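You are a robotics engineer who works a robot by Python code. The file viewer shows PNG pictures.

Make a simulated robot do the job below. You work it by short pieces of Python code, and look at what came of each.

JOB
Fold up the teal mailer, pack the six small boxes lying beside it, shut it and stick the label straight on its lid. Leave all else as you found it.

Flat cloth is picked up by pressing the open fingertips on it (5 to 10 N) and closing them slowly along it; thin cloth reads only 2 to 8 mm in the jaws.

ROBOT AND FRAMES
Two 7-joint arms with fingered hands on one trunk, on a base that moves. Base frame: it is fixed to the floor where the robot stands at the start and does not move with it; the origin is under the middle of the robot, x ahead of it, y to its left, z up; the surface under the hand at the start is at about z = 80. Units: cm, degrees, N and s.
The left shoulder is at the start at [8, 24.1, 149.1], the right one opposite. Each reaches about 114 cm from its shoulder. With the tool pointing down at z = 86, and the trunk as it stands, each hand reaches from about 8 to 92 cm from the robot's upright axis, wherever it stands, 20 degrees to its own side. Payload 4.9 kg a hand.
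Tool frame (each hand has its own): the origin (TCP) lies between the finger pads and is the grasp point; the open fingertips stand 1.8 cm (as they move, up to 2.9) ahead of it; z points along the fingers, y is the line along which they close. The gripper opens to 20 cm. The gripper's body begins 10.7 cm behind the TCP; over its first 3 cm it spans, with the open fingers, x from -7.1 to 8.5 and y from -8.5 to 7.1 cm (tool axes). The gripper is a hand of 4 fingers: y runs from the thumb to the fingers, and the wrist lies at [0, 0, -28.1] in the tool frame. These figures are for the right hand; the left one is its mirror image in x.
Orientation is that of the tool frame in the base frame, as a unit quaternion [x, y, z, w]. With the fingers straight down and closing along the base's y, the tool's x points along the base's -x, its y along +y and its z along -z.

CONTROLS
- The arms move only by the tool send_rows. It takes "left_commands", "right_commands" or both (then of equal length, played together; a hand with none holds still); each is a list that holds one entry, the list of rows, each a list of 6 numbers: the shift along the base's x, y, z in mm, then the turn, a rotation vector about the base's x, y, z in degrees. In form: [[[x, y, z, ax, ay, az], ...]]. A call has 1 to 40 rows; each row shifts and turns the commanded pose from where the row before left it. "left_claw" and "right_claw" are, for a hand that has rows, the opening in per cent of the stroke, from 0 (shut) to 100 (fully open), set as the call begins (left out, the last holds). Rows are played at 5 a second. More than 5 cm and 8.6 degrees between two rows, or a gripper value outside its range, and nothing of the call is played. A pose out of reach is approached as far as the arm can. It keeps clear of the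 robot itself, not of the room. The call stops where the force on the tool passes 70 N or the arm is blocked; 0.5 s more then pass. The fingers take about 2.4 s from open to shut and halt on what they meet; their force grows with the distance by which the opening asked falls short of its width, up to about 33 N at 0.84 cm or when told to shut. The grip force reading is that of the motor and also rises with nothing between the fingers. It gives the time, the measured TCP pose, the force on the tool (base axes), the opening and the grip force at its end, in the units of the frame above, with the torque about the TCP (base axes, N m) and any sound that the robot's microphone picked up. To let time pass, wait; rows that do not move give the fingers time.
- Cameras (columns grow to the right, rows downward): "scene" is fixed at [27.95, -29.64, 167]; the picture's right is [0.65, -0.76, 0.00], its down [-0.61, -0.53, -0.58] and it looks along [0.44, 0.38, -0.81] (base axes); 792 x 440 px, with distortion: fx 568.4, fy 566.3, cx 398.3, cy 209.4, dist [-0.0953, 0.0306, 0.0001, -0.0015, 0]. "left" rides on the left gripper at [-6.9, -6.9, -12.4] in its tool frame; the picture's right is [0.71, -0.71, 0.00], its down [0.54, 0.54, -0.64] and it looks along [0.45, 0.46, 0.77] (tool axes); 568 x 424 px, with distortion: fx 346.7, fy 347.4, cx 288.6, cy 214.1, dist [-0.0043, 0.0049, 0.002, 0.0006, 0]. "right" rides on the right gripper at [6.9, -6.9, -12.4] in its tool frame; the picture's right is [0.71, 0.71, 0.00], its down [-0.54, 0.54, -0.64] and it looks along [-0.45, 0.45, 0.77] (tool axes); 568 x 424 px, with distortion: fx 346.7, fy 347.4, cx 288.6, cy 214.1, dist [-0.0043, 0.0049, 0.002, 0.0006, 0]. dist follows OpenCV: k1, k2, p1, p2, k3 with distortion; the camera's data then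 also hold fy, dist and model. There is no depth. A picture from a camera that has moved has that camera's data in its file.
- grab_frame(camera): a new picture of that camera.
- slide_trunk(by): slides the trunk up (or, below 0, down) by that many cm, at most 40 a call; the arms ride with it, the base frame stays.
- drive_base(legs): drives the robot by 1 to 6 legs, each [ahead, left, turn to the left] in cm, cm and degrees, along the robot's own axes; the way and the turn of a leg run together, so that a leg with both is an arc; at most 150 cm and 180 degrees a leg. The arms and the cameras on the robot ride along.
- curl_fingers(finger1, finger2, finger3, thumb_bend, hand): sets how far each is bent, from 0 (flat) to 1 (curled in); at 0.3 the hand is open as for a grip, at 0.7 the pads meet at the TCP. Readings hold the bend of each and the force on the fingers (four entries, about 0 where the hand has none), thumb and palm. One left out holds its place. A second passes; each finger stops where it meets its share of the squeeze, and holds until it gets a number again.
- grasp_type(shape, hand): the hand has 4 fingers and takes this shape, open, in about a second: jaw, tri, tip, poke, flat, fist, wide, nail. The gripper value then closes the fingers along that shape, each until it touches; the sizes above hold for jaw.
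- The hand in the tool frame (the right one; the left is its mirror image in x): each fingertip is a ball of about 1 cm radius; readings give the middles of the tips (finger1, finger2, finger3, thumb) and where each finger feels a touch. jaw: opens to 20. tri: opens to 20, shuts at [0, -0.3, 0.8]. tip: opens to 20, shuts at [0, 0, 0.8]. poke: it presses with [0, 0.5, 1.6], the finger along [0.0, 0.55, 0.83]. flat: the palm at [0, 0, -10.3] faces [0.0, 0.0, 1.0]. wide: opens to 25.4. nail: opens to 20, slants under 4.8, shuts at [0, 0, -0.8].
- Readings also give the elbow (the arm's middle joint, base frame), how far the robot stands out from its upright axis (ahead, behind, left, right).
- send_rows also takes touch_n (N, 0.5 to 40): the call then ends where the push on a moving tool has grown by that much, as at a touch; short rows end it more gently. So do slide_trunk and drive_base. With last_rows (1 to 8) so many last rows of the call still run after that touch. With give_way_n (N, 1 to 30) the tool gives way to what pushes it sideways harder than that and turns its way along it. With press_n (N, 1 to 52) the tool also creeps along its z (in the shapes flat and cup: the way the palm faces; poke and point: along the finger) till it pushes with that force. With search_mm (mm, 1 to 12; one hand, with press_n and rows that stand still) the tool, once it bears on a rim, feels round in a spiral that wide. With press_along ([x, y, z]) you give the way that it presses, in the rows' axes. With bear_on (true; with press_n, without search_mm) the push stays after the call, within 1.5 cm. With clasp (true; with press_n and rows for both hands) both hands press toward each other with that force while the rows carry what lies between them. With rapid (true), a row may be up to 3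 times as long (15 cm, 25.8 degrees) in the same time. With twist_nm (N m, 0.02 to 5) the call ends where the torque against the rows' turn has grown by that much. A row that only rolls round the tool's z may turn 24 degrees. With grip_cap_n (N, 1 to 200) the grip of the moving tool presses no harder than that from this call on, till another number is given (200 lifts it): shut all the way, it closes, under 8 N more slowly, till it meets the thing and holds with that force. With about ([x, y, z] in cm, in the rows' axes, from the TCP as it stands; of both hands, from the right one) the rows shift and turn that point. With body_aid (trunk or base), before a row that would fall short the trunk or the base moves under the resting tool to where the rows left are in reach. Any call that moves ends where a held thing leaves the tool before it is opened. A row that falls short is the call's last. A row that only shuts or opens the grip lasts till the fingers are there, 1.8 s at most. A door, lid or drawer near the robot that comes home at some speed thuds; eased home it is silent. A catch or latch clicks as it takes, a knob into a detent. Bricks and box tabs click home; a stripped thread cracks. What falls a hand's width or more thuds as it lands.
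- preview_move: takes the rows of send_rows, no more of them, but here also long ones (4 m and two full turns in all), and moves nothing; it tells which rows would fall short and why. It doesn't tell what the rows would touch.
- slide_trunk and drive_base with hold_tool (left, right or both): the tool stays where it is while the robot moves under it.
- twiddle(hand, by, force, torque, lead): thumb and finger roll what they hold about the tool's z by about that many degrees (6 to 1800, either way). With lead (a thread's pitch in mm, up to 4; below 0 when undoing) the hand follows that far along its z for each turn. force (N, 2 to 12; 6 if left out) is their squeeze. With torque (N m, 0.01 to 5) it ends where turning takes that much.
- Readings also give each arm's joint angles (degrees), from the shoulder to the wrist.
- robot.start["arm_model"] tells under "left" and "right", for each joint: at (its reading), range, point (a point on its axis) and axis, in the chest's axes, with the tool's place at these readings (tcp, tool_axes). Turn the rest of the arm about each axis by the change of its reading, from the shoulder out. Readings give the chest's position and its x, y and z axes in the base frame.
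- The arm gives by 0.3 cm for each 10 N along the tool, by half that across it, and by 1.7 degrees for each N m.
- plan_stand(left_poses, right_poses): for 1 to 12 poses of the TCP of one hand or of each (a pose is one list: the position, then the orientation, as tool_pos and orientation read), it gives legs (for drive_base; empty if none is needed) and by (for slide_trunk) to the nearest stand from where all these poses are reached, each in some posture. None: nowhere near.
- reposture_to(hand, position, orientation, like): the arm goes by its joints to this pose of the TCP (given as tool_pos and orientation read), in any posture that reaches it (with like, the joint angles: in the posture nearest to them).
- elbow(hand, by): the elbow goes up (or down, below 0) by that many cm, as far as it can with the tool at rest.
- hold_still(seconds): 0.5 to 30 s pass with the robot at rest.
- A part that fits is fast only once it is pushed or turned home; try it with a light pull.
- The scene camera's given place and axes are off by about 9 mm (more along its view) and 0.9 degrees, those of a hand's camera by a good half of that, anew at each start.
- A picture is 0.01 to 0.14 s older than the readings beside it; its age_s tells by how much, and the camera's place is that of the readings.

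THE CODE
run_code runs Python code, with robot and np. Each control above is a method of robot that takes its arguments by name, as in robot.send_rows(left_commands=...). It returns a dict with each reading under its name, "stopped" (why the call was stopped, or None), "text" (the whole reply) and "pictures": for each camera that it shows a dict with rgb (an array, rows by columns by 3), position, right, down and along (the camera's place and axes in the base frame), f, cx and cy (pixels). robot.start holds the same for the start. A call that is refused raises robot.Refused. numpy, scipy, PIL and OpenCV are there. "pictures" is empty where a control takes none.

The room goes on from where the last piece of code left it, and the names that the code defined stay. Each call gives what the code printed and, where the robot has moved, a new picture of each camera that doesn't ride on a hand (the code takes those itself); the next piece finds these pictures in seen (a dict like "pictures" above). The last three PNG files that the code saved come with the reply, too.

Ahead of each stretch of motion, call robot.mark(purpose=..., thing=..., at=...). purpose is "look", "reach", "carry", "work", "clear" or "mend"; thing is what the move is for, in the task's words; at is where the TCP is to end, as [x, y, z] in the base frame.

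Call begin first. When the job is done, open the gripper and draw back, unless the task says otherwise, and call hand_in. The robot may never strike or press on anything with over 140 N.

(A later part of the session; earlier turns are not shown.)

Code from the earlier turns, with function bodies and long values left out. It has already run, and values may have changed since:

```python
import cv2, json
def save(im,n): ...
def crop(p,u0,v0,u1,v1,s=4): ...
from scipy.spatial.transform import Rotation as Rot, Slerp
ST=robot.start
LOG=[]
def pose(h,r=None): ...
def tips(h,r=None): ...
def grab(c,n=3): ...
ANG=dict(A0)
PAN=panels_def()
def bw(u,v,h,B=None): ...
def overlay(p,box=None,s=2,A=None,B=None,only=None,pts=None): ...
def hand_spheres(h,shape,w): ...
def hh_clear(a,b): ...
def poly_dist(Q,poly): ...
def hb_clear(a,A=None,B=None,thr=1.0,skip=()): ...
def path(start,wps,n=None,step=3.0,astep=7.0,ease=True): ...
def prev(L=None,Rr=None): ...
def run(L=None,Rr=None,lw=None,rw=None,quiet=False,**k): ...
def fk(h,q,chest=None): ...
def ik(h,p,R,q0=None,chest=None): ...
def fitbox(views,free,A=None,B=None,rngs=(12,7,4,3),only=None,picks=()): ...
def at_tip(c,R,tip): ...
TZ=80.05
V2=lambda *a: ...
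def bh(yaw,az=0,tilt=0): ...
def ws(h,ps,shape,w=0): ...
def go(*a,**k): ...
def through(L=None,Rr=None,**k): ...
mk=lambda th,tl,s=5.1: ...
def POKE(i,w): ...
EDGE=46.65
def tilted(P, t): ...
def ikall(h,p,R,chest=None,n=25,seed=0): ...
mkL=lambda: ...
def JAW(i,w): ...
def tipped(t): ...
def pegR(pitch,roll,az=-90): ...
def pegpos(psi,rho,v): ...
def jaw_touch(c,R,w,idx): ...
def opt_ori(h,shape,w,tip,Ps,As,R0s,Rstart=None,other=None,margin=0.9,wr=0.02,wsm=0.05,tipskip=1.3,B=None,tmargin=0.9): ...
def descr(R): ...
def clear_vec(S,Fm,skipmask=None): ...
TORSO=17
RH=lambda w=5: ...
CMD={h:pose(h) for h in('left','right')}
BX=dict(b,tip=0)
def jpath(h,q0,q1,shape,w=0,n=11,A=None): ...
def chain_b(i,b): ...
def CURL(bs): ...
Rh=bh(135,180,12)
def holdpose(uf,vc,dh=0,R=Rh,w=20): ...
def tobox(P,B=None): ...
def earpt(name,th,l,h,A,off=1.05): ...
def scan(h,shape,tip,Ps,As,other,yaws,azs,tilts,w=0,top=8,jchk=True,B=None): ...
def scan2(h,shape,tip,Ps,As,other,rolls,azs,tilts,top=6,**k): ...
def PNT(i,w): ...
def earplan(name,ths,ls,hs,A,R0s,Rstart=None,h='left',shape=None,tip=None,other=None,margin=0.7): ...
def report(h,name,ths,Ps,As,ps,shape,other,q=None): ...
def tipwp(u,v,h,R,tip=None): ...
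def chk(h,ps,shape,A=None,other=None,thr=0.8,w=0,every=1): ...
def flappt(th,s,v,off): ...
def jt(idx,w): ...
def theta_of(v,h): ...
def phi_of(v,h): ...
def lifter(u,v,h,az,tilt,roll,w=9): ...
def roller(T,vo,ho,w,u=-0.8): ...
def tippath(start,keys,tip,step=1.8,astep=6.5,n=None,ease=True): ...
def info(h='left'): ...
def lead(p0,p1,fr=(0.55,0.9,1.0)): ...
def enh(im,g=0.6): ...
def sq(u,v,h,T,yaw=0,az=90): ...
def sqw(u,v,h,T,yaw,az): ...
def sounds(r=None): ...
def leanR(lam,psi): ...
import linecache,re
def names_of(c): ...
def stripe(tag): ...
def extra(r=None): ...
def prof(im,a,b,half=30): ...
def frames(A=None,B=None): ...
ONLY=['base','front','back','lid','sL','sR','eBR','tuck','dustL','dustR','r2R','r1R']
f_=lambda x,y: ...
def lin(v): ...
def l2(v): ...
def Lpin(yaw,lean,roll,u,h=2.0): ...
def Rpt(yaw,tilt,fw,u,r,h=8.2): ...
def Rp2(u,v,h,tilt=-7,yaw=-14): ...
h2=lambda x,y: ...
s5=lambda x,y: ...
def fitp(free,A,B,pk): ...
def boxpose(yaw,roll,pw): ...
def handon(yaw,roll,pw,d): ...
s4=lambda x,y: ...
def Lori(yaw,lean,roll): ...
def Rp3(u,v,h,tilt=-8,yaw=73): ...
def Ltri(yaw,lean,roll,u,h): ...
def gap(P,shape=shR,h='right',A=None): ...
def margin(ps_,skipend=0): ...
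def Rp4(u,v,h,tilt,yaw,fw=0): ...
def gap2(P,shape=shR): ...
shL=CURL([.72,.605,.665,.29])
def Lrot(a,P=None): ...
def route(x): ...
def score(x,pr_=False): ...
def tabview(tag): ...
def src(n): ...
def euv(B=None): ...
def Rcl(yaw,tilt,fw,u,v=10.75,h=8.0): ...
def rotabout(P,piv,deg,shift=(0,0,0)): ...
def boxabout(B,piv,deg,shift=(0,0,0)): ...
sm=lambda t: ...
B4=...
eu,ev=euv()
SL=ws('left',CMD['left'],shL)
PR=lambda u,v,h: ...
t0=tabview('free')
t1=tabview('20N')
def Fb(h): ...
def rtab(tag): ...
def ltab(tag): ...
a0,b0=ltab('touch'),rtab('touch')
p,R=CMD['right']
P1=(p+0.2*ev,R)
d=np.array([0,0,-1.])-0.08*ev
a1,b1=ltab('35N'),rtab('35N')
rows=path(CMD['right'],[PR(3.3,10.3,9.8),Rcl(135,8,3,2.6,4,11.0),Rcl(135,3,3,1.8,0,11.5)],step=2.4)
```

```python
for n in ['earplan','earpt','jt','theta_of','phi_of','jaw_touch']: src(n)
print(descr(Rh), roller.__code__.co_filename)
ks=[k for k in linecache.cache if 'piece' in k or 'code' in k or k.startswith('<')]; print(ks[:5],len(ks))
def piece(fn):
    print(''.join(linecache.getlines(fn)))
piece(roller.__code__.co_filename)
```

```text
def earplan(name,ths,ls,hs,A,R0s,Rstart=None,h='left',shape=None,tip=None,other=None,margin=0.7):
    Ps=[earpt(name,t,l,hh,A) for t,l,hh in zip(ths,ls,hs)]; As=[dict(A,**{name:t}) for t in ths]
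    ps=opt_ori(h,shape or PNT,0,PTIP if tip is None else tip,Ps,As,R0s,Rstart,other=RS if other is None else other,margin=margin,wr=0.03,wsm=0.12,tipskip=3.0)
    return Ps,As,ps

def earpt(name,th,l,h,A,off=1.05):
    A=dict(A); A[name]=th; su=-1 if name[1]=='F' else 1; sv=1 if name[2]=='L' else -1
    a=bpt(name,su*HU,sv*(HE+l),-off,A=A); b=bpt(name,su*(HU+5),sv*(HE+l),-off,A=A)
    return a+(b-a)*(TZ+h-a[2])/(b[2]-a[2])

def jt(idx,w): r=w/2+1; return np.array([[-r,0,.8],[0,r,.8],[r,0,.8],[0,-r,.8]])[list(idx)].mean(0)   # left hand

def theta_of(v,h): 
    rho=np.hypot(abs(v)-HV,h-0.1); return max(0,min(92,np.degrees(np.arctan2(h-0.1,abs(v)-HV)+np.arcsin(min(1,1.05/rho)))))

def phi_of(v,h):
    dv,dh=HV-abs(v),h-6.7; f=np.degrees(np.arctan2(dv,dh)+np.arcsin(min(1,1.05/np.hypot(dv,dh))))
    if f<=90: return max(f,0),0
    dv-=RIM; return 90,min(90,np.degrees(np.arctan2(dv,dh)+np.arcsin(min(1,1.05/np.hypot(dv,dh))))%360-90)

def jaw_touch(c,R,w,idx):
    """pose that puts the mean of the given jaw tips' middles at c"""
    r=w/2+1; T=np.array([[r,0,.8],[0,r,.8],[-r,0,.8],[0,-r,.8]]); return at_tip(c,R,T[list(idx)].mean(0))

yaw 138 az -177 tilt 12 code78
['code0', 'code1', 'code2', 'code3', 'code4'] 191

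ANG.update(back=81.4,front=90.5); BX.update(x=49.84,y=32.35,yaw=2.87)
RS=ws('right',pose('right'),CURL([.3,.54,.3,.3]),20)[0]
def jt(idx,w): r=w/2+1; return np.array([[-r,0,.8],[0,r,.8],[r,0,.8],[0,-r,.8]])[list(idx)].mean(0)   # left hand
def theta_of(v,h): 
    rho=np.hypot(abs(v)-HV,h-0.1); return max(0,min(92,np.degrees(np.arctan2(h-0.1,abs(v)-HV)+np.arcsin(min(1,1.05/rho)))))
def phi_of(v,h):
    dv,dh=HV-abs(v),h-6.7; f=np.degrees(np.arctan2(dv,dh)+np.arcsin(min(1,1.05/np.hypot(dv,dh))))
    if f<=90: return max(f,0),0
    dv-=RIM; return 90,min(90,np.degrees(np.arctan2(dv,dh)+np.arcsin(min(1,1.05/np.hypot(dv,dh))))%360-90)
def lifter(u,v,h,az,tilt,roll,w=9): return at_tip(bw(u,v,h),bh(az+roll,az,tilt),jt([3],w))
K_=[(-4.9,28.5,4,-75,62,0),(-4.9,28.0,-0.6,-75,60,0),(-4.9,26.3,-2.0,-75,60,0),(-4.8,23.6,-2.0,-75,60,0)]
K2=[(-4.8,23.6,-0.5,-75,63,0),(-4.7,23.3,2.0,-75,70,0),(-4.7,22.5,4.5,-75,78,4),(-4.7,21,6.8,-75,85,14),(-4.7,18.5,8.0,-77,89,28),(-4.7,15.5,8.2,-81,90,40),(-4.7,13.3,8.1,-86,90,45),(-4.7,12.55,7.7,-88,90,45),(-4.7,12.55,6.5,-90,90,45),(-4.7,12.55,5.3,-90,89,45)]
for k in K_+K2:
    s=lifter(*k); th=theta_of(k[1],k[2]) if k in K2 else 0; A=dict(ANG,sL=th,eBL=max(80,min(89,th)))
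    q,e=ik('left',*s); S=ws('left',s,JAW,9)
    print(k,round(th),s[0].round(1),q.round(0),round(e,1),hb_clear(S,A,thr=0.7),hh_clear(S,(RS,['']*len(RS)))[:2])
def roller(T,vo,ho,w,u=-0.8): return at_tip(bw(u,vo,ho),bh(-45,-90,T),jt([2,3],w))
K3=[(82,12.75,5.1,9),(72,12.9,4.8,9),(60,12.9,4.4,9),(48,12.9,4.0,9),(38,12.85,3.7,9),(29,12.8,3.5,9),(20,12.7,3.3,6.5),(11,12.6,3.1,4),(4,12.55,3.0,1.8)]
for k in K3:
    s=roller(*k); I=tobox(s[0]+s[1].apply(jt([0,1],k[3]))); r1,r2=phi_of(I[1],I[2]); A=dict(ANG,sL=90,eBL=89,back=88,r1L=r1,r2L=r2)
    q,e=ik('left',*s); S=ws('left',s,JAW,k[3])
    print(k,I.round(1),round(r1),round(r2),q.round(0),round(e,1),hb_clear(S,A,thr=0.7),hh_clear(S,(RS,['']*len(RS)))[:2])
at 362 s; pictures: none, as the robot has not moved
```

```python
Bo=dict(BX,x=49.84,y=32.35,yaw=2.87)
for i,r in enumerate(LOG):
    if 60<i<112 or 45<i<=60:
        R=Rot.from_quat(r['left_orientation']); 
        print(i,r['clock'],(r['stopped'] or '')[:38],'|',r['left_shape'],r['left_grip_width'],descr(R),tobox(np.array(r['left_tool_pos']),Bo).round(1),r['left_wrist_force'],r['left_finger forces'][:4],'R',r['right_wrist_force'])
```

```text
0.1, 0.4] [0.1, 0.1, 0.0, 0.0] R [1.0, 1.0, 10.7]
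48 97.4  | poke 0.0 yaw -93 az -89 tilt 79 [19.3 13.9  8.7] [0.9, -0.1, -0.3] [0.1, 0.0, 0.0, 0.0] R [-1.0, -1.6, 34.2]
49 102.1  | poke 0.0 yaw -99 az -95 tilt 69 [-0.1 14.6  9.9] [0.8, 0.2, 1.5] [0.0, 0.0, 0.1, 0.0] R [-1.9, 2.2, 32.0]
50 103.4  | poke 0.0 yaw -99 az -96 tilt 66 [-2.9 14.5  7.5] [1.1, 1.6, 3.6] [0.0, 0.1, 0.1, 0.0] R [-1.8, 2.7, 32.0]
51 106.3  | poke 0.0 yaw -99 az -96 tilt 66 [-2.8 14.6  7.7] [0.3, 1.1, 2.7] [0.0, 0.0, 0.0, 0.0] R [0.1, 1.7, 32.3]
52 108.8  | poke 0.0 yaw -99 az -96 tilt 66 [-2.8 14.6  7.7] [0.7, 2.0, 2.6] [0.0, 0.0, 0.0, 0.0] R [-0.2, 1.4, 33.6]
53 111.3  | poke 0.0 yaw -99 az -96 tilt 66 [-2.8 14.6  7.7] [0.3, 1.8, 3.2] [0.0, 0.0, 0.0, 0.0] R [1.9, 1.8, 34.1]
54 114.0  | poke 0.0 yaw -91 az -88 tilt 89 [13.2 14.5 11.8] [-0.6, -0.9, 0.5] [0.0, 0.0, 0.0, 0.0] R [1.5, 2.2, 34.2]
55 115.5  | poke 0.0 yaw -85 az -85 tilt 80 [11.4 21.3 13.1] [-0.3, -0.4, -0.5] [0.1, 0.0, 0.0, 0.0] R [1.0, 0.9, 33.6]
56 118.1  | poke 0.0 yaw -85 az -85 tilt 80 [ 1.4 21.9 13. ] [-0.3, -0.3, 0.9] [0.0, 0.0, 0.1, 0.0] R [1.7, 2.5, 33.7]
57 119.4  | fingers 2.97 yaw -85 az -85 tilt 80 [ 1.4 21.9 13. ] [0.3, -0.5, 0.0] [0.0, 0.0, 0.1, 0.1] R [2.4, 2.9, 33.4]
58 121.0  | fingers 2.94 yaw -85 az -85 tilt 80 [ 1.5 21.7 13.1] [0.3, -0.6, -0.4] [0.0, 0.1, 0.0, 0.1] R [0.2, 1.6, 0.3]
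59 129.4  | fingers 2.9 yaw -85 az -85 tilt 80 [ 1.5 21.7 13.1] [0.0, -1.1, 0.1] [0.1, 0.0, 0.0, 0.0] R [0.4, 0.3, 0.2]
60 130.5  | fingers 2.95 yaw -85 az -85 tilt 80 [ 1.5 21.7 13.1] [-0.6, -0.1, -0.6] [0.0, 0.1, 0.0, 0.1] R [0.2, -0.2, -0.2]
61 132.0  | fingers 2.95 yaw -85 az -85 tilt 80 [ 1.4 21.7 13.1] [-0.1, 0.5, -0.4] [0.1, 0.0, 0.1, 0.0] R [-7.6, -3.1, 25.2]
62 133.1  | fingers 2.95 yaw -85 az -85 tilt 80 [ 1.4 21.7 13.1] [-0.5, 0.3, -0.4] [0.0, 0.0, 0.0, 0.0] R [-7.7, -1.7, 23.2]
63 141.9  | fingers 2.9 yaw -6 az -81 tilt 78 [-13.6  13.1  16.3] [0.0, 0.2, 0.1] [0.0, 0.0, 0.0, 0.0] R [-5.9, -3.3, 23.3]
64 142.7  | fingers 2.89 yaw -6 az -81 tilt 78 [-13.6  13.1  16.3] [-0.6, 0.0, 0.2] [0.0, 0.1, 0.0, 0.0] R [-7.0, -1.3, 22.0]
65 145.1  | fingers 2.9 yaw -6 az -84 tilt 79 [-6.   4.2 15.2] [0.4, 0.4, -0.4] [0.0, 0.0, 0.6, 0.0] R [-7.2, -1.9, 21.5]
66 146.5  | fingers 2.93 yaw -6 az -85 tilt 79 [-7.   3.4 14.9] [1.7, 0.6, -0.2] [0.1, 0.2, 0.6, 0.0] R [-7.0, -1.4, 21.4]
67 151.2  | fingers 2.93 yaw -6 az -85 tilt 79 [-7.   3.4 14.9] [0.5, 0.0, 0.8] [0.1, 0.0, 0.5, 0.0] R [-6.0, -1.5, 21.0]
68 154.8  | fingers 2.93 yaw -12 az -90 tilt 86 [ 6.7 15.6 16.5] [-0.7, 0.0, -0.4] [0.0, 0.1, 0.0, 0.1] R [-6.9, -1.6, 21.6]
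69 158.2  | fingers 2.9 yaw -23 az -92 tilt 82 [-0.6  4.7 14.7] [1.0, 0.3, 3.9] [0.0, 0.0, 3.5, 0.0] R [-5.0, -2.0, 21.2]
70 161.8  | fingers 2.89 yaw -2 az -87 tilt 86 [ 8.8 17.8 23.3] [0.4, 0.3, -0.2] [0.0, 0.0, 0.0, 0.0] R [-5.9, -2.3, 21.7]
71 165.2  | fingers 2.89 yaw -2 az -87 tilt 88 [ 6.2 13.3 28.2] [0.8, 0.0, -0.7] [0.0, 0.1, 0.9, 0.1] R [-5.1, -1.6, 22.5]
72 180.2  | fingers 2.89 yaw -2 az -87 tilt 88 [ 6.2 13.3 28.2] [1.9, -1.1, 0.3] [0.1, 0.0, 1.3, 0.0] R [-5.7, -1.7, 21.5]
73 195.4  | fingers 2.93 yaw -2 az -87 tilt 88 [ 6.2 13.3 28.2] [0.1, -0.7, 0.0] [0.0, 0.0, 0.2, 0.0] R [-3.9, -0.9, 20.5]
74 197.4  | fingers 2.93 yaw -2 az -87 tilt 88 [11.2 18.8 27.3] [0.5, -0.7, -0.3] [0.1, 0.0, 0.0, 0.1] R [-5.7, -1.3, 20.6]
75 200.3  | fingers 2.91 yaw -72 az -72 tilt 66 [-4.5 28.2 13.3] [0.3, 0.1, -0.2] [0.0, 0.0, 0.0, 0.0] R [-4.9, -1.1, 20.8]
76 201.2  | jaw 18.81 yaw -72 az -72 tilt 66 [-4.5 28.2 13.3] [-0.3, -0.6, 0.3] [0.0, 0.0, 0.0, 0.1] R [-5.5, -1.0, 20.9]
77 203.9  | jaw 8.48 yaw -72 az -72 tilt 60 [-4.3 21.7  3.1] [0.5, 0.2, -0.6] [0.0, 0.1, 0.0, 0.0] R [-4.9, -1.5, 20.6]
78 207.4  | jaw 9.37 yaw -41 az -86 tilt 90 [-0.8 13.7 11.3] [-0.3, 1.1, 0.8] [0.0, 0.0, 0.0, 0.0] R [-4.2, -1.8, 20.9]
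79 211.6  | jaw 9.36 yaw -42 az -88 tilt 29 [-0.8 10.   6.1] [-1.1, 0.7, 3.2] [2.0, 1.0, 0.1, 0.0] R [-3.5, -1.1, 20.0]
80 212.7  | jaw 7.04 yaw -42 az -86 tilt 20 [-0.9 10.4  5.2] [0.6, -3.6, 4.3] [3.1, 3.2, 0.6, 0.1] R [-2.3, -0.3, 19.8]
81 213.8 stopped in row 3 (left hand): the held | jaw 7.04 yaw -42 az -86 tilt 15 [-0.6 10.4  5. ] [0.6, -1.4, 1.6] [2.0, 1.4, 1.1, 0.0] R [-0.8, 0.4, 1.5]
82 214.8  | jaw 6.99 yaw -42 az -87 tilt 15 [-0.8 10.5  5.1] [2.0, -0.7, 2.3] [1.7, 1.8, 0.9, 0.0] R [-5.7, -1.3, 17.9]
83 215.5  | jaw 6.99 yaw -42 az -87 tilt 15 [-0.8 10.5  5.1] [1.4, -1.0, 3.3] [1.8, 1.8, 0.9, 0.0] R [-6.3, -2.9, 19.5]
84 216.4  | fingers 4.44 yaw -42 az -87 tilt 15 [-0.8 10.5  5.1] [1.3, -1.1, 4.3] [3.2, 1.8, 1.0, 0.0] R [-6.7, -1.2, 19.6]
85 217.7  | fingers 4.65 yaw -42 az -86 tilt 4 [-0.6 10.   4.8] [-1.3, -1.6, 19.0] [8.7, 8.2, 2.6, 0.0] R [-4.9, -0.3, 19.1]
86 218.8 stopped in row 4 (right hand): the hel | fingers 4.67 yaw -42 az -91 tilt 4 [-0.6 10.   4.8] [0.0, 0.2, 2.2] [3.2, 2.3, 2.4, 0.1] R [-0.3, 0.8, -1.5]
87 220.0  | fingers 4.64 yaw -42 az -91 tilt 4 [-0.7 10.   4.8] [-0.7, 0.2, 0.6] [3.1, 1.5, 2.5, 0.0] R [0.3, 0.1, -0.1]
88 221.2  | fingers 4.64 yaw -42 az -91 tilt 4 [-0.7 10.   4.8] [1.5, 0.4, 2.2] [3.2, 1.4, 2.4, 0.1] R [0.0, -0.3, 0.3]
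89 222.1  | fingers 4.59 yaw -42 az -89 tilt 4 [-0.7  9.9  4.7] [0.9, 1.4, 6.0] [4.1, 1.7, 2.9, 0.0] R [0.5, -0.2, 0.6]
90 226.9  | fingers 4.52 yaw -42 az -87 tilt 4 [-0.6  9.9  4.6] [0.4, 1.7, 7.7] [2.3, 2.9, 2.6, 0.1] R [-0.9, 0.0, 1.2]
91 229.0  | fingers 4.48 yaw -42 az -87 tilt 4 [-0.7  9.9  4.6] [0.4, 0.7, 5.6] [2.5, 2.9, 2.4, 0.0] R [0.2, 0.0, 0.0]
92 230.2  | fingers 4.53 yaw -42 az -87 tilt 4 [-0.7  9.9  4.7] [1.0, -1.6, 4.5] [3.6, 1.6, 2.3, 0.0] R [-1.5, 2.8, -0.5]
93 231.0  | fingers 4.47 yaw -42 az -89 tilt 4 [-0.7  9.8  4.6] [0.6, -0.2, 4.7] [2.7, 2.2, 2.0, 0.0] R [-0.2, -2.0, 0.3]
94 231.8  | fingers 4.4 yaw -42 az -90 tilt 4 [-0.6 10.   4.8] [2.7, 1.2, 0.1] [0.8, 1.8, 1.6, 0.0] R [-1.2, -1.2, 0.8]
95 233.0  | fingers 4.13 yaw -42 az -90 tilt 4 [-0.6 10.1  4.8] [2.6, 0.6, 0.1] [1.4, 0.1, 1.7, 0.0] R [-4.1, -1.2, 0.7]
96 234.4  | fingers 3.64 yaw -42 az -90 tilt 4 [-0.6 10.1  4.8] [2.4, 2.1, 0.7] [0.0, 1.5, 1.4, 0.1] R [-2.7, -2.6, 1.8]
97 236.6  | jaw 4.09 yaw -41 az -90 tilt 2 [-0.4 11.2  4.1] [0.0, -5.5, -0.3] [0.0, 23.2, 9.8, 0.0] R [-1.3, 5.5, 1.7]
98 238.5  | jaw 4.06 yaw -41 az -86 tilt 2 [-0.3 11.3  3.9] [0.0, -4.5, 14.8] [0.0, 25.8, 13.6, 0.0] R [-0.6, 6.2, 0.7]
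99 239.7  | fingers 7.0 yaw -41 az -86 tilt 2 [-0.5 11.3  3.4] [0.3, -3.5, 3.5] [9.8, 0.0, 6.2, 0.1] R [-0.6, 3.7, 1.4]
100 240.8  | fingers 8.52 yaw -41 az -86 tilt 2 [-0.5 11.3  3.4] [0.5, -4.2, 3.8] [9.9, 0.2, 6.3, 0.0] R [-0.9, 3.9, 0.4]
101 244.2  | fingers 9.61 yaw 3 az 3 tilt 44 [-0.3 11.8  3.4] [-2.7, -4.1, 2.6] [5.5, 0.1, 1.8, 0.0] R [0.4, 4.7, 0.1]
102 245.8 stopped in row 6 (right hand): the hel | fingers 9.81 yaw 3 az 3 tilt 45 [-0.1 12.   2.5] [1.9, 1.8, 2.4] [3.1, 2.7, 3.8, 0.0] R [-3.5, -2.2, 0.4]
103 247.1 stopped in row 5 (right hand): the hel | fingers 9.97 yaw 4 az 3 tilt 46 [ 0.  11.9  2. ] [1.2, 1.7, 5.1] [4.9, 3.7, 3.0, 0.0] R [-3.2, -2.4, 1.6]
104 249.0  | fingers 10.0 yaw 4 az 3 tilt 38 [-1.  11.7  2.2] [-3.8, 3.5, 18.9] [1.5, 14.5, 2.0, 0.0] R [-2.4, -3.4, 2.0]
105 250.5  | fingers 9.62 yaw 4 az 4 tilt 33 [-1.1 12.3  2.4] [-8.4, 3.5, 23.5] [1.6, 24.5, 2.9, 0.1] R [-1.3, -1.1, 2.5]
106 251.4  | fingers 10.03 yaw 4 az 4 tilt 33 [-1.  12.2  2.2] [-10.0, 0.9, 24.4] [1.3, 24.0, 0.0, 0.0] R [-0.7, -0.1, 2.4]
107 253.8  | fingers 9.66 yaw -5 az -5 tilt 25 [ 0.2 12.5  4.7] [1.6, 5.2, -0.2] [2.4, 7.4, 0.0, 0.0] R [-1.1, -3.4, 1.1]
108 255.0 stopped in row 4 (left hand): the held | fingers 9.38 yaw -7 az -7 tilt 34 [-0.1 12.2  4.6] [-1.7, -1.6, 0.9] [1.8, 0.0, 0.1, 0.0] R [0.2, 1.7, -0.8]
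109 255.9  | fingers 9.23 yaw -7 az -7 tilt 38 [ 0.1 12.4  4.6] [-0.8, -2.2, 1.6] [2.0, 0.0, 0.0, 0.0] R [0.2, 1.3, 0.0]
110 256.7  | fingers 9.17 yaw -7 az -6 tilt 38 [ 0.1 12.4  4.6] [0.3, -2.1, 1.1] [2.2, 0.1, 0.1, 0.0] R [0.2, 0.6, -0.2]
111 258.4  | fingers 8.76 yaw -5 az -5 tilt 29 [ 0.3 12.5  4.3] [-2.8, 0.3, 19.9] [1.5, 18.8, 0.0, 0.1] R [0.6, 1.0, 1.1]
at 362 s; pictures: none, as the robot has not moved
```

```python
ps=grab('scene'); pl=grab('left'); pr=grab('right')
ANG.update(r1L=88,r2L=92)
pk=[(pl,'base',(5.65,10.7,0.12),h2(379,210)),(pl,'base',(2.45,10.7,0.12),h2(463,260)),(pl,'base',(-5.37,10.7,0.12),h2(730,407)),(pl,'front',(-13.8,11.25,0),h2(686,722))]
A4,B4=fitbox([ps,pl,pr],['x','y','yaw','front','back'],dict(ANG,front=88,back=86,lid=0),BX,rngs=(10,6,4,3),only=ONLY,picks=pk)
save(overlay(ps,(100,30,330,360),s=3,A=A4,B=B4),'a.png'); save(overlay(pl,s=2,A=A4,B=B4),'b.png')
print(tobox(tips('left'),B4).round(2), ST['left_bend'])
```

```text
{'x': (50.6, 0.04), 'y': (34.9, 0.03), 'yaw': (-9.07, 0.1), 'front': (85.83, 0.36), 'back': (81.55, 0.2)} [40, 3, 5] med 0.54
[[-3.11  9.97  1.99]
 [-0.7  13.11  3.62]
 [-2.95 12.41  1.2 ]
 [-7.33  2.86 -3.88]] [0.74, 0.62, 0.65, 0.31]
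at 368 s; pictures: a.png, b.png
```

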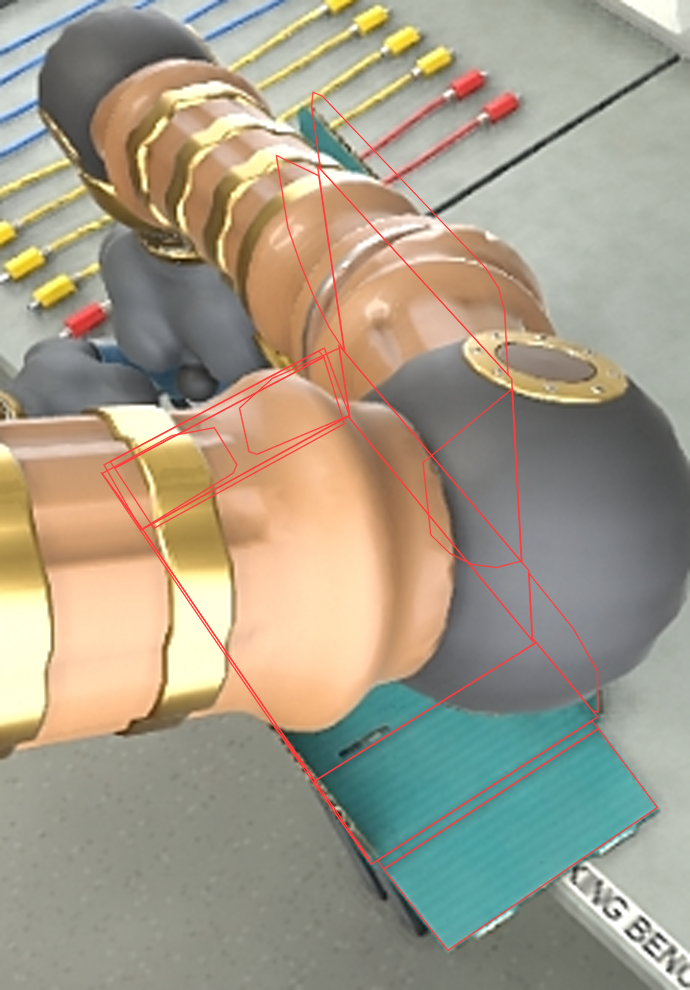

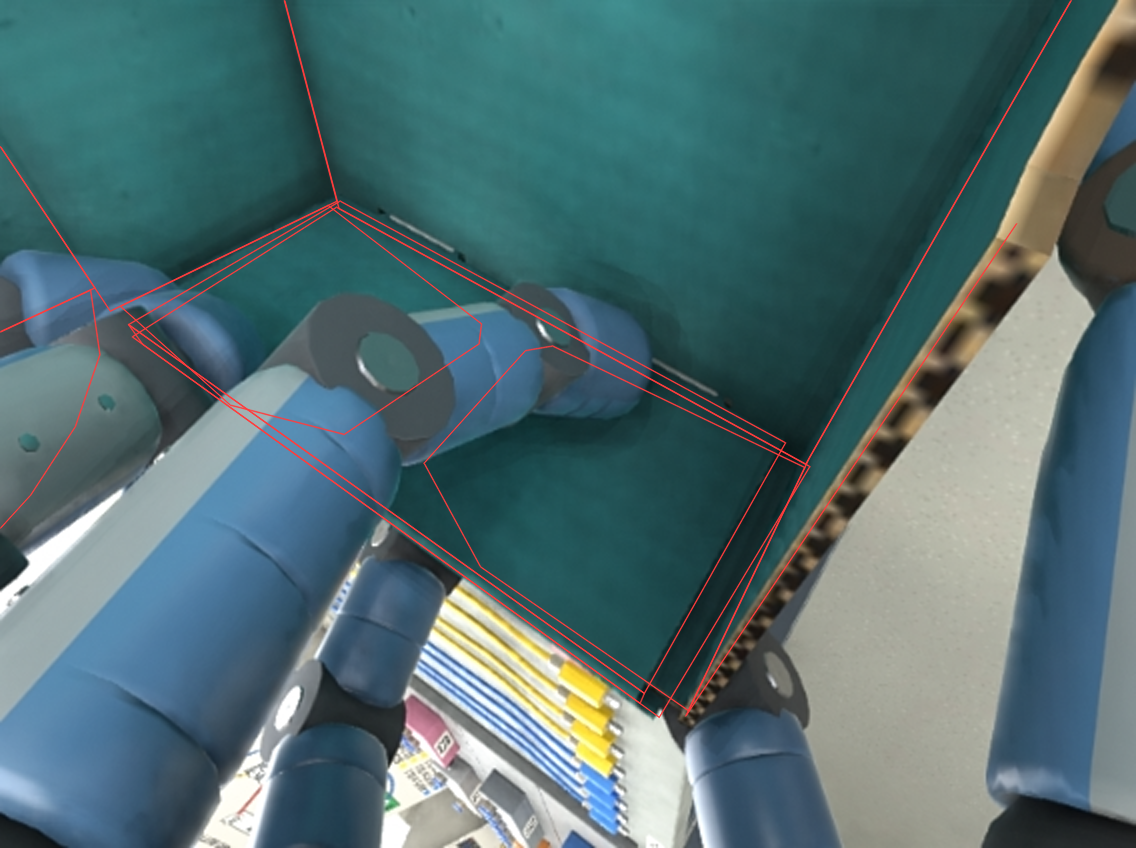

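```python
BX.update(x=B4['x'],y=B4['y'],yaw=B4['yaw']); ANG.update(front=86,back=85.5,lid=0); eu,ev=euv()
def TIPS(i,w): return V2((5.2,-11.3),(9.95,-6.1),(12.55,-3.1),(14.04,-0.98)) if i%2==0 else JAW(i,w)
PTR=np.array([-14.04,0,-0.98])
def Lcl(yaw,tilt,fw,u,v,h):
    """left closed claw; tilt>0: body toward +v; fw>0: body toward -u; reference = middle of the four tips"""
    eu,ev=euv(); R=Rot.from_rotvec(-eu*np.radians(tilt))*Rot.from_rotvec(-ev*np.radians(fw))*bh(yaw)
    return at_tip(bw(u,v,h),R,np.array([0,0,.8]))
HOLD=Lcl(-45,12,3,0.8,5,1.3); SLh=ws('left',HOLD,JAW,0); print(hb_clear(SLh,thr=1.5),ik('left',*HOLD))
thsE=[0,25,50,75,100,125,145,163]
for name in ('eBR','eFR'):
    Ps=[earpt(name,t,4.6,4.0,ANG) for t in thsE]; As=[dict(ANG,**{name:t}) for t in thsE]
    print(name,tobox(np.array(Ps)).round(1).tolist())
    for nm,shp in (('tip',TIPS),('pnt',PNT)):
        print(nm); o=scan('right',shp,PTR,Ps,As,SLh[0],range(-60,90,15),range(15,150,15),(45,55,65,75,85),top=5)
```

```text
{'base:f1.2': 0.18, 'base:f2.2': 0.25, 'base:f3.1': 1.14, 'base:f3.2': -0.04, 'base:f4.1': 1.43, 'base:f4.2': -0.11, 'lid:body': 1.35, 'eFL:f4.0': 0.25, 'eFL:f4.1': 0.64, 'eBL:f3.0': 0.48, 'eBL:f3.1': 0.82, 'sL:f3.0': 0.64, 'sL:f3.1': 1.07, 'sL:f4.0': 0.45, 'sL:f4.1': 0.89, 'r1L:f3.0': -0.02, 'r1L:f3.1': 0.63, 'r1L:f4.0': -0.23, 'r1L:f4.1': 0.73, 'r2L:f3.0': -0.02, 'r2L:f3.1': 0.4, 'r2L:f4.0': -0.23, 'r2L:f4.1': 0.21, 'table:f1.2': 0.36, 'table:f2.2': 0.43, 'table:f3.1': 1.32, 'table:f3.2': 0.14, 'table:f4.2': 0.07} (array([  46.12,   59.33, -118.05,   99.98,   57.13,  -60.07,   12.43]), np.float64(0.0024796839767617907))
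eBR [[8.8, -15.8, 4.0], [6.7, -15.9, 4.0], [4.8, -15.0, 4.0], [3.5, -13.5, 4.0], [3.0, -11.5, 4.0], [3.3, -9.5, 4.0], [4.2, -8.1, 4.0], [5.4, -7.2, 4.0]]
tip
-0.07 yaw -60 az 75 tilt 85  [  45.   72. -147.   71. -127.  -58.  -29.] 0.0 [  40.   72. -147.   79. -116.  -53.  -40.] 0.0
-0.27 yaw 75 az 120 tilt 85  [  68.   31.  -85.   68.  114. -102.  -63.] 0.0 [ 69.  28. -93.  76. 113. -93. -59.] 0.0
-0.31 yaw 60 az 135 tilt 65  [ 53.  45. -90.  76. 110. -94. -28.] 0.0 [ 48.  43. -91.  81. 108. -86. -22.] 0.0
-0.32 yaw -45 az 90 tilt 75  [  51.   61. -118.   66.  -10.   50. -168.] 0.0 [  48.   58. -117.   74.  -14.   40. -166.] 0.0
-0.32 yaw 60 az 135 tilt 85  [  41.   42.  -75.   50.  120. -111.  -39.] 0.0 [  40.   39.  -78.   59.  121. -102.  -33.] 0.0
pnt
-0.07 yaw -60 az 75 tilt 85  [  45.   72. -147.   71. -127.  -58.  -29.] 0.0 [  40.   72. -147.   79. -116.  -53.  -40.] 0.0
-0.27 yaw 75 az 120 tilt 85  [  68.   31.  -85.   68.  114. -102.  -63.] 0.0 [ 69.  28. -93.  76. 113. -93. -59.] 0.0
-0.31 yaw 30 az 105 tilt 85  [ 73.  30. -88.  78. 116. -86. -24.] 0.0 [ 73.  28. -96.  84. 114. -76. -22.] 0.0
-0.31 yaw -30 az 105 tilt 65  [ 44.  43. -79.  62. 111. -73.  38.] 0.0 [ 41.  40. -81.  68. 108. -65.  44.] 0.0
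-0.34 yaw 0 az 90 tilt 75  [ 79.  33. -99.  91. 108. -62.   3.] 0.0 [ 66.   1. -64.  96.  75. -86.   7.] 0.0
eFR [[-8.7, -15.8, 4.0], [-6.7, -15.9, 4.0], [-4.8, -15.0, 4.0], [-3.5, -13.5, 4.0], [-2.9, -11.5, 4.0], [-3.3, -9.5, 4.0], [-4.2, -8.1, 4.0], [-5.3, -7.2, 4.0]]
tip
0.37 yaw 45 az 105 tilt 75  [  99.   50. -136.  110.  117.  -55.  -41.] 0.0 [  88.   43. -130.  107.  113.  -50.  -33.] 0.0
0.35 yaw 15 az 90 tilt 85  [ 107.   48. -140.  108.  131.  -49.  -36.] 0.0 [  99.   40. -136.  106.  123.  -44.  -28.] 0.0
0.20 yaw 60 az 120 tilt 55  [  79.   58. -132.  118.   98.  -51.  -21.] 0.0 [  68.   51. -124.  112.   93.  -53.  -13.] 0.0
0.18 yaw 15 az 90 tilt 75  [ 102.   50. -139.  115.  116.  -39.  -20.] 0.0 [  89.   44. -134.  112.  109.  -33.  -11.] 0.0
0.18 yaw 75 az 120 tilt 65  [  90.   54. -134.  111.  109.  -61.  -53.] 0.0 [  79.   47. -127.  107.  105.  -59.  -45.] 0.0
pnt
0.43 yaw -60 az 60 tilt 85  [  95.   57. -147.  109. -155.  -24.  -54.] 0.0 [  67.   61. -147.  107. -104.  -36.  -93.] 0.0
0.37 yaw 45 az 105 tilt 75  [  99.   50. -136.  110.  117.  -55.  -41.] 0.0 [  88.   43. -130.  107.  113.  -50.  -33.] 0.0
0.35 yaw 15 az 90 tilt 85  [ 107.   48. -140.  108.  131.  -49.  -36.] 0.0 [  99.   40. -136.  106.  123.  -44.  -28.] 0.0
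0.20 yaw 60 az 120 tilt 55  [  79.   58. -132.  118.   98.  -51.  -21.] 0.0 [  68.   51. -124.  112.   93.  -53.  -13.] 0.0
0.18 yaw 15 az 90 tilt 75  [ 102.   50. -139.  115.  116.  -39.  -20.] 0.0 [  89.   44. -134.  112.  109.  -33.  -11.] 0.0
at 368 s; pictures: none, as the robot has not moved
```

```python
def pclear(S,Fm,names=None):
    out={}
    for n,(par,p0,ax,poly) in PAN.items():
        if names is not None and n not in names: continue
        R,t=Fm[n]; out[n]=poly_dist((S[:,:3]-t)@R,poly)-S[:,3]-0.12
    return out
def tclear(S):
    dt=np.where(S[:,0]+S[:,3]*0.7>EDGE,S[:,2]-S[:,3]-TZ,9)
    dt=dt-np.where(S[:,1]+S[:,3]>60.5,1.2,0)-np.where((S[:,1]-S[:,3]<3.3)&(S[:,0]+S[:,3]>51.5),4.8,0)
    c=np.array(ST['robot x, y, heading'][:2]); return np.minimum(dt,np.linalg.norm(S[:,:2]-c,axis=1)-S[:,3]-TORSO)
DF=np.array([-0.65,0,0.76]); DF/=np.linalg.norm(DF)
def fori(azf,slope,rho,df=DF):
    """orientation with the splayed finger along azimuth azf (box), sloping down; rho=0: hand above the finger; rho>0: hand to the finger's left"""
    a=np.radians(azf+BX['yaw']); s=np.radians(slope); f=np.array([np.cos(a)*np.cos(s),np.sin(a)*np.cos(s),-np.sin(s)])
    up=np.array([0,0,1.]); up=up-f*(up@f); up/=np.linalg.norm(up); left=np.cross(up,f); n=up*np.cos(np.radians(rho))+left*np.sin(np.radians(rho))
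    z=np.array([0,0,1.]); nt=z-df*(z@df); nt/=np.linalg.norm(nt)
    return Rot.from_matrix(np.c_[f,n,np.cross(f,n)]@np.c_[df,nt,np.cross(df,nt)].T)
HOLD=Lcl(-45,6,4,0.6,3.6,1.3); SLh=ws('left',HOLD,JAW,0); print(hb_clear(SLh,thr=1.5))
def earscore(name,R,shp,Ps,Fms,other):
    S0_,lab=hand_spheres('right',shp,0); ptr=np.array([l.startswith('f3') for l in lab]); X=R.apply(S0_[:,:3]-PTR); m=9; why=''; pen=0
    for P,Fm in zip(Ps,Fms):
        S=S0_.copy(); S[:,:3]=X+P; D=pclear(S,Fm); pen=min(pen,D[name][ptr].min()); D[name]=np.where(ptr,9,D[name]); D['table']=tclear(S)
        D['L']=(np.linalg.norm(S[:,None,:3]-other[None,:,:3],axis=2)-other[:,3]).min(1)-S[:,3]-0.7
        for k,d in D.items():
            d=np.where(ptr,d*1.6,d)
            if d.min()<m: m=d.min(); why=k+':'+lab[d.argmin()]
    return m,pen,why
RES={}
for name in ('eBR','eFR'):
    Ps=[earpt(name,t,4.8,3.6,ANG) for t in (0,40,90,130,163)]; Fms=[frames(dict(ANG,**{name:t})) for t in (0,40,90,130,163)]
    out=[]
    for azf in (60,75,90,105,120):
        for sl in (25,35,45,55):
            for rho in (-60,-30,0,30,45,60,75):
                m,pen,why=earscore(name,fori(azf,sl,rho),TIPS,Ps,Fms,SLh[0]); out.append((round(m,2),round(pen,2),azf,sl,rho,why))
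    out.sort(key=lambda t:-(min(t[0],1.6)+t[1])); RES[name]=out
    print(name)
    for o in out[:10]:
        R=fori(*o[2:5]); q,e=ik('right',*at_tip(Ps[0],R,PTR)); q2,e2=ik('right',*at_tip(Ps[-1],R,PTR),q0=q); print(o,descr(R),q.round(0),round(e,1),q2.round(0),round(e2,1))
```

```text
{'base:f1.2': 0.09, 'base:f2.2': 0.19, 'base:f3.1': 1.42, 'base:f3.2': 0.05, 'base:f4.2': -0.05, 'table:f1.2': 0.27, 'table:f2.2': 0.37, 'table:f3.2': 0.23, 'table:f4.2': 0.13}
eBR
(np.float64(1.11), np.float64(-0.12), 90, 25, 45, 'table:wrist') yaw 58 az 108 tilt 95 [  60.   29.  -76.   57.  119. -108.  -62.] 0.0 [  63.   22.  -79.   66.  115. -101.  -57.] 0.0
(np.float64(1.46), np.float64(-0.66), 75, 35, 60, 'dustR:f3.1') yaw 57 az 101 tilt 80 [  82.   31. -100.   81.  112.  -87.  -59.] 0.0 [  84.   27. -107.   87.  108.  -80.  -55.] 0.0
(np.float64(1.64), np.float64(-0.87), 60, 25, -60, 'table:body') yaw -125 az 17 tilt 88 [  72.   57. -147.   96.  -84.  -57.  -80.] 0.0 [  69.   50. -146.   99.  -80.  -58.  -91.] 0.0
(np.float64(0.75), np.float64(-0.12), 90, 25, 60, 'table:body') yaw 77 az 115 tilt 88 [  60.   32.  -79.   58.  114. -110.  -75.] 0.0 [  62.   25.  -82.   67.  110. -103.  -70.] 0.0
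(np.float64(1.51), np.float64(-0.94), 60, 35, -60, 'dustR:f4.0') yaw -120 az 16 tilt 80 [  65.   64. -147.  103.  -66.  -57.  -94.] 0.0 [  61.   57. -145.  106.  -61.  -62. -105.] 0.0
(np.float64(1.18), np.float64(-0.69), 75, 25, 60, 'eFR:f4.0') yaw 62 az 100 tilt 88 [ 82.  26. -93.  72. 113. -97. -69.] 0.0 [  88.   20. -103.   80.  109.  -89.  -66.] 0.0
(np.float64(1.98), np.float64(-1.19), 60, 25, 45, 'back:f3.2') yaw 28 az 78 tilt 95 [ 103.   28. -118.   83.  128.  -73.  -62.] 0.0 [ 106.   26. -129.   88.  127.  -63.  -63.] 0.0
(np.float64(1.98), np.float64(-1.2), 60, 35, 60, 'back:f3.2') yaw 42 az 86 tilt 80 [  96.   34. -117.   91.  116.  -67.  -57.] 0.0 [  96.   31. -124.   96.  111.  -58.  -53.] 0.0
(np.float64(1.11), np.float64(-0.73), 75, 25, 45, 'table:wrist') yaw 43 az 93 tilt 95 [ 84.  22. -90.  72. 116. -96. -57.] 0.0 [  93.   17. -105.   79.  114.  -88.  -55.] 0.0
(np.float64(0.99), np.float64(-0.62), 75, 35, 75, 'eFR:f4.0') yaw 73 az 107 tilt 73 [  80.   35. -102.   82.  108.  -88.  -69.] 0.0 [  80.   31. -107.   88.  104.  -80.  -64.] 0.0
eFR
(np.float64(1.59), np.float64(-0.12), 75, 55, 75, 'front:f3.1') yaw 64 az 114 tilt 58 [  84.   57. -133.  114.  103.  -57.  -42.] 0.0 [  71.   51. -126.  109.  100.  -55.  -34.] 0.0
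(np.float64(1.52), np.float64(-0.12), 75, 55, 60, 'front:f3.1') yaw 48 az 105 tilt 64 [  89.   55. -134.  114.  107.  -53.  -35.] 0.0 [  76.   48. -127.  110.  103.  -50.  -27.] 0.0
(np.float64(1.92), np.float64(-0.26), 90, 25, 0, 'front:f3.1') yaw -9 az 81 tilt 106 [ 107.   38. -133.   87.  147.  -75.  -35.] 0.0 [  99.   31. -128.   85.  144.  -69.  -33.] 0.0
(np.float64(1.44), np.float64(-0.12), 75, 55, 45, 'front:f3.1') yaw 31 az 95 tilt 69 [  94.   53. -136.  114.  111.  -48.  -29.] 0.0 [  81.   46. -129.  110.  105.  -44.  -19.] 0.0
(np.float64(1.67), np.float64(-0.3), 90, 35, 0, 'dustR:f2.1') yaw -9 az 81 tilt 96 [ 107.   42. -134.   96.  140.  -64.  -28.] 0.0 [  98.   34. -130.   94.  136.  -57.  -25.] 0.0
(np.float64(1.98), np.float64(-0.35), 90, 55, 30, 'front:f3.2') yaw 28 az 101 tilt 73 [  91.   50. -130.  109.  116.  -58.  -25.] 0.0 [  78.   44. -123.  105.  113.  -53.  -18.] 0.0
(np.float64(1.35), np.float64(-0.12), 75, 55, 30, 'front:f3.1') yaw 13 az 86 tilt 73 [  98.   51. -138.  115.  114.  -42.  -21.] 0.0 [  85.   45. -132.  111.  107.  -36.  -11.] 0.0
(np.float64(1.98), np.float64(-0.38), 90, 25, 30, 'front:f3.2') yaw 38 az 100 tilt 101 [ 100.   38. -128.   85.  136.  -88.  -55.] 0.0 [  91.   31. -122.   83.  133.  -82.  -52.] 0.0
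(np.float64(1.98), np.float64(-0.39), 90, 45, 30, 'front:f3.2') yaw 31 az 100 tilt 82 [  96.   47. -130.  102.  125.  -67.  -37.] 0.0 [  85.   40. -124.   99.  121.  -62.  -32.] 0.0
(np.float64(1.98), np.float64(-0.39), 90, 55, 45, 'front:f3.2') yaw 46 az 110 tilt 69 [  86.   52. -128.  108.  114.  -64.  -33.] 0.0 [  74.   46. -121.  104.  111.  -60.  -27.] 0.0
at 368 s; pictures: none, as the robot has not moved
```

```python
for i in (65,66,69,75,77,78,79,81): print(i,LOG[i]['left_joint angles'],LOG[i]['left_elbow'],LOG[i]['robot x, y, heading'])
print(ST['right_joint angles'],ST['right_elbow'])
def earpath(name,ths,ls,hs,oris,off=1.0):
    return [at_tip(earpt(name,t,l,h,ANG,off=off),fori(*o),PTR) for t,l,h,o in zip(ths,ls,hs,oris)]
def earchk(name,ths,ps_,A=None,other=None,shp=TIPS):
    q=None
    for t,s in zip(ths,ps_):
        S,lab=ws('right',s,shp,0); ptr=np.array([l.startswith('f3') for l in lab]); D=pclear(S,frames(dict(A or ANG,**{name:t}))); pen=D[name][ptr].min(); D[name]=np.where(ptr,9,D[name]); D['table']=tclear(S)
        o={k+':'+lab[d.argmin()]:round(float(d.min()),1) for k,d in D.items() if d.min()<1.3}
        q,e=ik('right',*s,q0=q); print(t,'pen %.2f'%pen,o,hh_clear((S,lab),other or SLh),q.round(0),round(e,1),fk('right',q)[2][3].round(0))
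thB=[0,20,40,60,80,100,120,135,150,163]
oB=[(92,33,50),(90,33,50),(87,33,50),(84,33,52),(82,33,54),(80,33,55),(79,32,55),(78,32,55),(77,32,55),(76,32,55)]
pB=earpath('eBR',thB,[4.8]*10,[3.6]*10,oB); earchk('eBR',thB,pB)
oF=[(84,45,45),(86,45,45),(88,45,45),(90,45,45),(90,45,45),(90,45,45),(92,45,45),(94,45,45),(96,45,45),(97,45,45)]
pF=earpath('eFR',thB,[4.8]*10,[3.6]*10,oF); earchk('eFR',thB,pF,A=dict(ANG,eBR=89))
```

```text
65 [83.6, 50.1, -131.2, 102.6, 136.3, -38.5, -31.2] [11.88, 88.2, 118.23] [-2.95, 31.88, 0.0]
66 [83.2, 49.8, -131.8, 102.6, 136.0, -38.7, -30.7] [12.38, 87.83, 118.2] [-2.95, 31.88, 0.0]
69 [77.5, 39.3, -113.3, 87.4, 127.6, -61.7, -35.9] [14.77, 81.44, 113.71] [-2.95, 31.88, 0.0]
75 [106.7, 54.8, -124.1, 101.3, 119.9, -53.9, -97.5] [-1.7, 90.47, 121.74] [-2.95, 31.88, 0.0]
77 [98.5, 50.9, -131.2, 95.4, 114.6, -41.5, -97.5] [3.92, 88.9, 118.84] [-2.95, 31.88, 0.0]
78 [83.9, 39.6, -116.8, 76.5, 140.8, -69.8, -74.3] [11.87, 82.15, 113.34] [-2.95, 31.88, 0.0]
79 [49.1, 77.0, -133.8, 108.4, 72.1, -27.5, 22.0] [35.69, 86.39, 136.07] [-2.95, 31.88, 0.0]
81 [42.8, 76.6, -131.2, 109.6, 61.3, -43.4, 37.3] [38.71, 82.81, 135.95] [-2.94, 31.89, 0.0]
[20.2, 61.5, -106.8, 95.3, 52.9, -64.6, -38.8] [43.25, -1.88, 126.8]
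0 pen -0.17 {} (np.float64(15.28), 'f2.2', 'body') [  63.   32.  -82.   64.  115. -104.  -59.] 0.0 [ 20. -12. 112.]
20 pen -0.17 {} (np.float64(15.06), 'f2.2', 'body') [  70.   29.  -85.   70.  113. -103.  -57.] 0.0 [ 17. -12. 110.]
40 pen -0.17 {} (np.float64(14.27), 'f2.2', 'body') [  78.   26.  -89.   75.  110. -102.  -54.] 0.0 [ 13. -11. 109.]
60 pen -0.17 {} (np.float64(13.3), 'f2.2', 'body') [  86.   23.  -95.   80.  107. -100.  -54.] 0.0 [ 11.  -9. 108.]
80 pen -0.17 {} (np.float64(12.1), 'f2.1', 'body') [  91.   22. -100.   83.  105.  -98.  -54.] 0.0 [  9.  -9. 107.]
100 pen -0.17 {} (np.float64(10.44), 'f2.1', 'body') [  95.   21. -104.   85.  104.  -95.  -54.] 0.0 [  8.  -8. 107.]
120 pen -0.17 {} (np.float64(8.86), 'f2.1', 'body') [  95.   20. -105.   85.  103.  -94.  -54.] 0.0 [  8.  -7. 107.]
135 pen -0.17 {} (np.float64(7.47), 'f2.1', 'body') [  94.   19. -105.   85.  103.  -92.  -54.] 0.0 [  8.  -6. 106.]
150 pen -0.17 {} (np.float64(6.17), 'f2.1', 'body') [  93.   18. -103.   85.  102.  -91.  -53.] 0.0 [  9.  -5. 106.]
163 pen -0.17 {'back:f3.2': 1.2, 'dustR:f3.1': 1.1} (np.float64(5.14), 'f2.2', 'body') [  90.   17. -101.   84.  102.  -90.  -53.] 0.0 [  9.  -5. 106.]
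0 pen -0.29 {} (np.float64(15.89), 'f3.2', 'f1.0') [  96.   49. -132.  105.  120.  -66.  -46.] 0.0 [  5. -24. 117.]
20 pen -0.17 {} (np.float64(15.48), 'f3.2', 'f1.0') [  92.   48. -128.  102.  121.  -69.  -46.] 0.0 [  7. -24. 117.]
40 pen -0.17 {} (np.float64(14.5), 'f2.1', 'body') [  88.   47. -125.   99.  122.  -71.  -46.] 0.0 [ 10. -24. 117.]
60 pen -0.17 {} (np.float64(13.21), 'f2.1', 'body') [  84.   47. -122.   97.  123.  -72.  -46.] 0.0 [ 12. -23. 117.]
80 pen -0.17 {} (np.float64(11.54), 'f2.1', 'body') [  82.   46. -121.   96.  122.  -72.  -45.] 0.0 [ 13. -22. 116.]
100 pen -0.17 {} (np.float64(9.87), 'f2.1', 'body') [  80.   45. -120.   95.  122.  -71.  -44.] 0.0 [ 14. -21. 116.]
120 pen -0.17 {} (np.float64(8.6), 'f2.1', 'body') [  77.   44. -119.   94.  122.  -71.  -44.] 0.0 [ 16. -21. 116.]
135 pen -0.17 {} (np.float64(7.68), 'f3.2', 'f1.0') [  75.   44. -118.   94.  121.  -72.  -44.] 0.0 [ 17. -20. 116.]
150 pen -0.17 {} (np.float64(6.86), 'f3.2', 'f1.0') [  73.   44. -118.   94.  121.  -72.  -44.] 0.0 [ 17. -20. 115.]
163 pen -0.17 {'front:f3.2': 1.2} (np.float64(6.46), 'f3.2', 'f1.0') [  73.   44. -118.   95.  121.  -72.  -43.] 0.0 [ 17. -19. 115.]
at 368 s; pictures: none, as the robot has not moved
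```

```python
CMD['left']=pose('left'); CMD['right']=pose('right')
def chk2(h,ps_,shapes,A=None,thr=0.8,other=None,every=1,B=None):
    for k,s in enumerate(ps_):
        if k%every and k<len(ps_)-1: continue
        sh=shapes[k] if isinstance(shapes,list) else shapes; sh,w=sh if isinstance(sh,tuple) else (sh,0)
        S,lab=ws(h,s,sh,w); D=pclear(S,frames(A[k] if isinstance(A,list) else A,B)); D['table']=tclear(S)
        o={n+':'+lab[d.argmin()]:round(float(d.min()),1) for n,d in D.items() if d.min()<thr}
        oo=(other[k] if isinstance(other,list) else other); c=hh_clear((S,lab),oo) if oo is not None else (99,)
        if o or c[0]<1.5: print(k,tobox(s[0],B).round(1),o,c if c[0]<1.5 else '')
shO=CURL([.66,.56,.57,.12])
pL,RL=CMD['left']; up=np.array([0,0,1.])
W1=(pL-1.6*eu+4.5*up,RL); W2=(pL-3.0*eu+9.5*up-0.5*ev,Slerp([0,1],Rot.concatenate([RL,HOLD[1]]))(0.06))
L1r=path(CMD['left'],[W1,W2],step=2.0)
print('L out'); chk2('left',[CMD['left']]+L1r,shO,thr=0.7)
Rw1=PR(3.0,9.0,10.5); Rw2=Rcl(128,8,8,-1.5,0,13); 
Rw3=(bw(-5.5,-12,17),Slerp([0,1],Rot.concatenate([Rw2[1],pB[0][1]]))(0.35)); Rw4=(bw(-3.5,-27,19),Slerp([0,1],Rot.concatenate([Rw2[1],pB[0][1]]))(0.85))
R1r=path(CMD['right'],[Rw1,Rw2,Rw3,Rw4],step=3.2,astep=7.5); print(len(L1r),len(R1r),tobox(pB[0][0]))
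L1p=[CMD['left']]*3+L1r; L1p+=[L1p[-1]]*(len(R1r)-len(L1p))
print('R out'); chk2('right',R1r,JAW,thr=1.2,other=[ws('left',s,shO) for s in L1p])
Hh=Lcl(-45,6,4,0.4,3.6,10.5)
L2r=path(W2,[(bw(-3.5,7,13.5),Slerp([0,1],Rot.concatenate([W2[1],HOLD[1]]))(0.55)),Hh,Lcl(-45,6,4,0.6,3.6,2.0)],step=2.2,astep=7)
shs=[CURL([min(.7,b+0.033*max(0,k-1)) for b in (.66,.56,.57,.12)]) for k in range(len(L2r))]
print('L in',len(L2r)); chk2('left',L2r,shs,thr=1.2)
r=prev(L1p,R1r)
```

```text
L out
0 [-2.6 10.8  2.7] {'eFL:f1.2': 0.4, 'sL:f1.2': 0.6, 'r2L:f1.2': -0.1, 'table:f3.2': -0.3} 
1 [-2.9 10.9  3.5] {'eFL:f1.2': 0.3, 'sL:f1.2': 0.6, 'r2L:f1.2': -0.1, 'table:f3.2': 0.6} 
2 [-3.5 10.9  5.2] {'eFL:f1.2': 0.3, 'sL:f1.2': 0.6, 'r2L:f1.2': -0.1} 
3 [-4.1 10.8  6.8] {'eFL:f1.2': 0.5, 'sL:f1.2': 0.6, 'r1L:f1.2': -0.1, 'r2L:f1.2': -0.1} 
7 19 [  0.13 -19.42  14.26]
R out
0 [ 3.2  8.7 10.3] {'lid:body': 0.8, 'tuck:body': -0.0} (np.float64(0.84), 'f1.1', 'f1.0')
1 [ 2.4  7.1 11.7] {'tuck:body': 1.1} (np.float64(1.01), 'f1.1', 'f1.0')
2 [ 1.1  4.7 12.5] {} (np.float64(0.1), 'f2.0', 'body')
3 [-0.4  1.9 13.1] {} (np.float64(-0.13), 'f2.0', 'body')
4 [-1.6 -0.6 13.6] {} (np.float64(-0.09), 'f2.0', 'body')
L in 21
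20 [0.5 3.7 2.8] {'base:f4.2': 0.6, 'table:f4.2': 0.8} 
every row is in reach
left fingertips at the last pose, as now bent (base frame): [[46.2, 45.1, 91.5], [49.2, 47.6, 93.2], [46.8, 47.5, 90.8], [40.0, 39.5, 85.7]]
right fingertips at the last pose, as now bent (base frame): [[41.7, 9.2, 99.4], [42.7, 10.0, 99.5], [43.2, 9.7, 98.4], [42.1, 9.1, 98.2]]
at 370 s; pictures: scene
```

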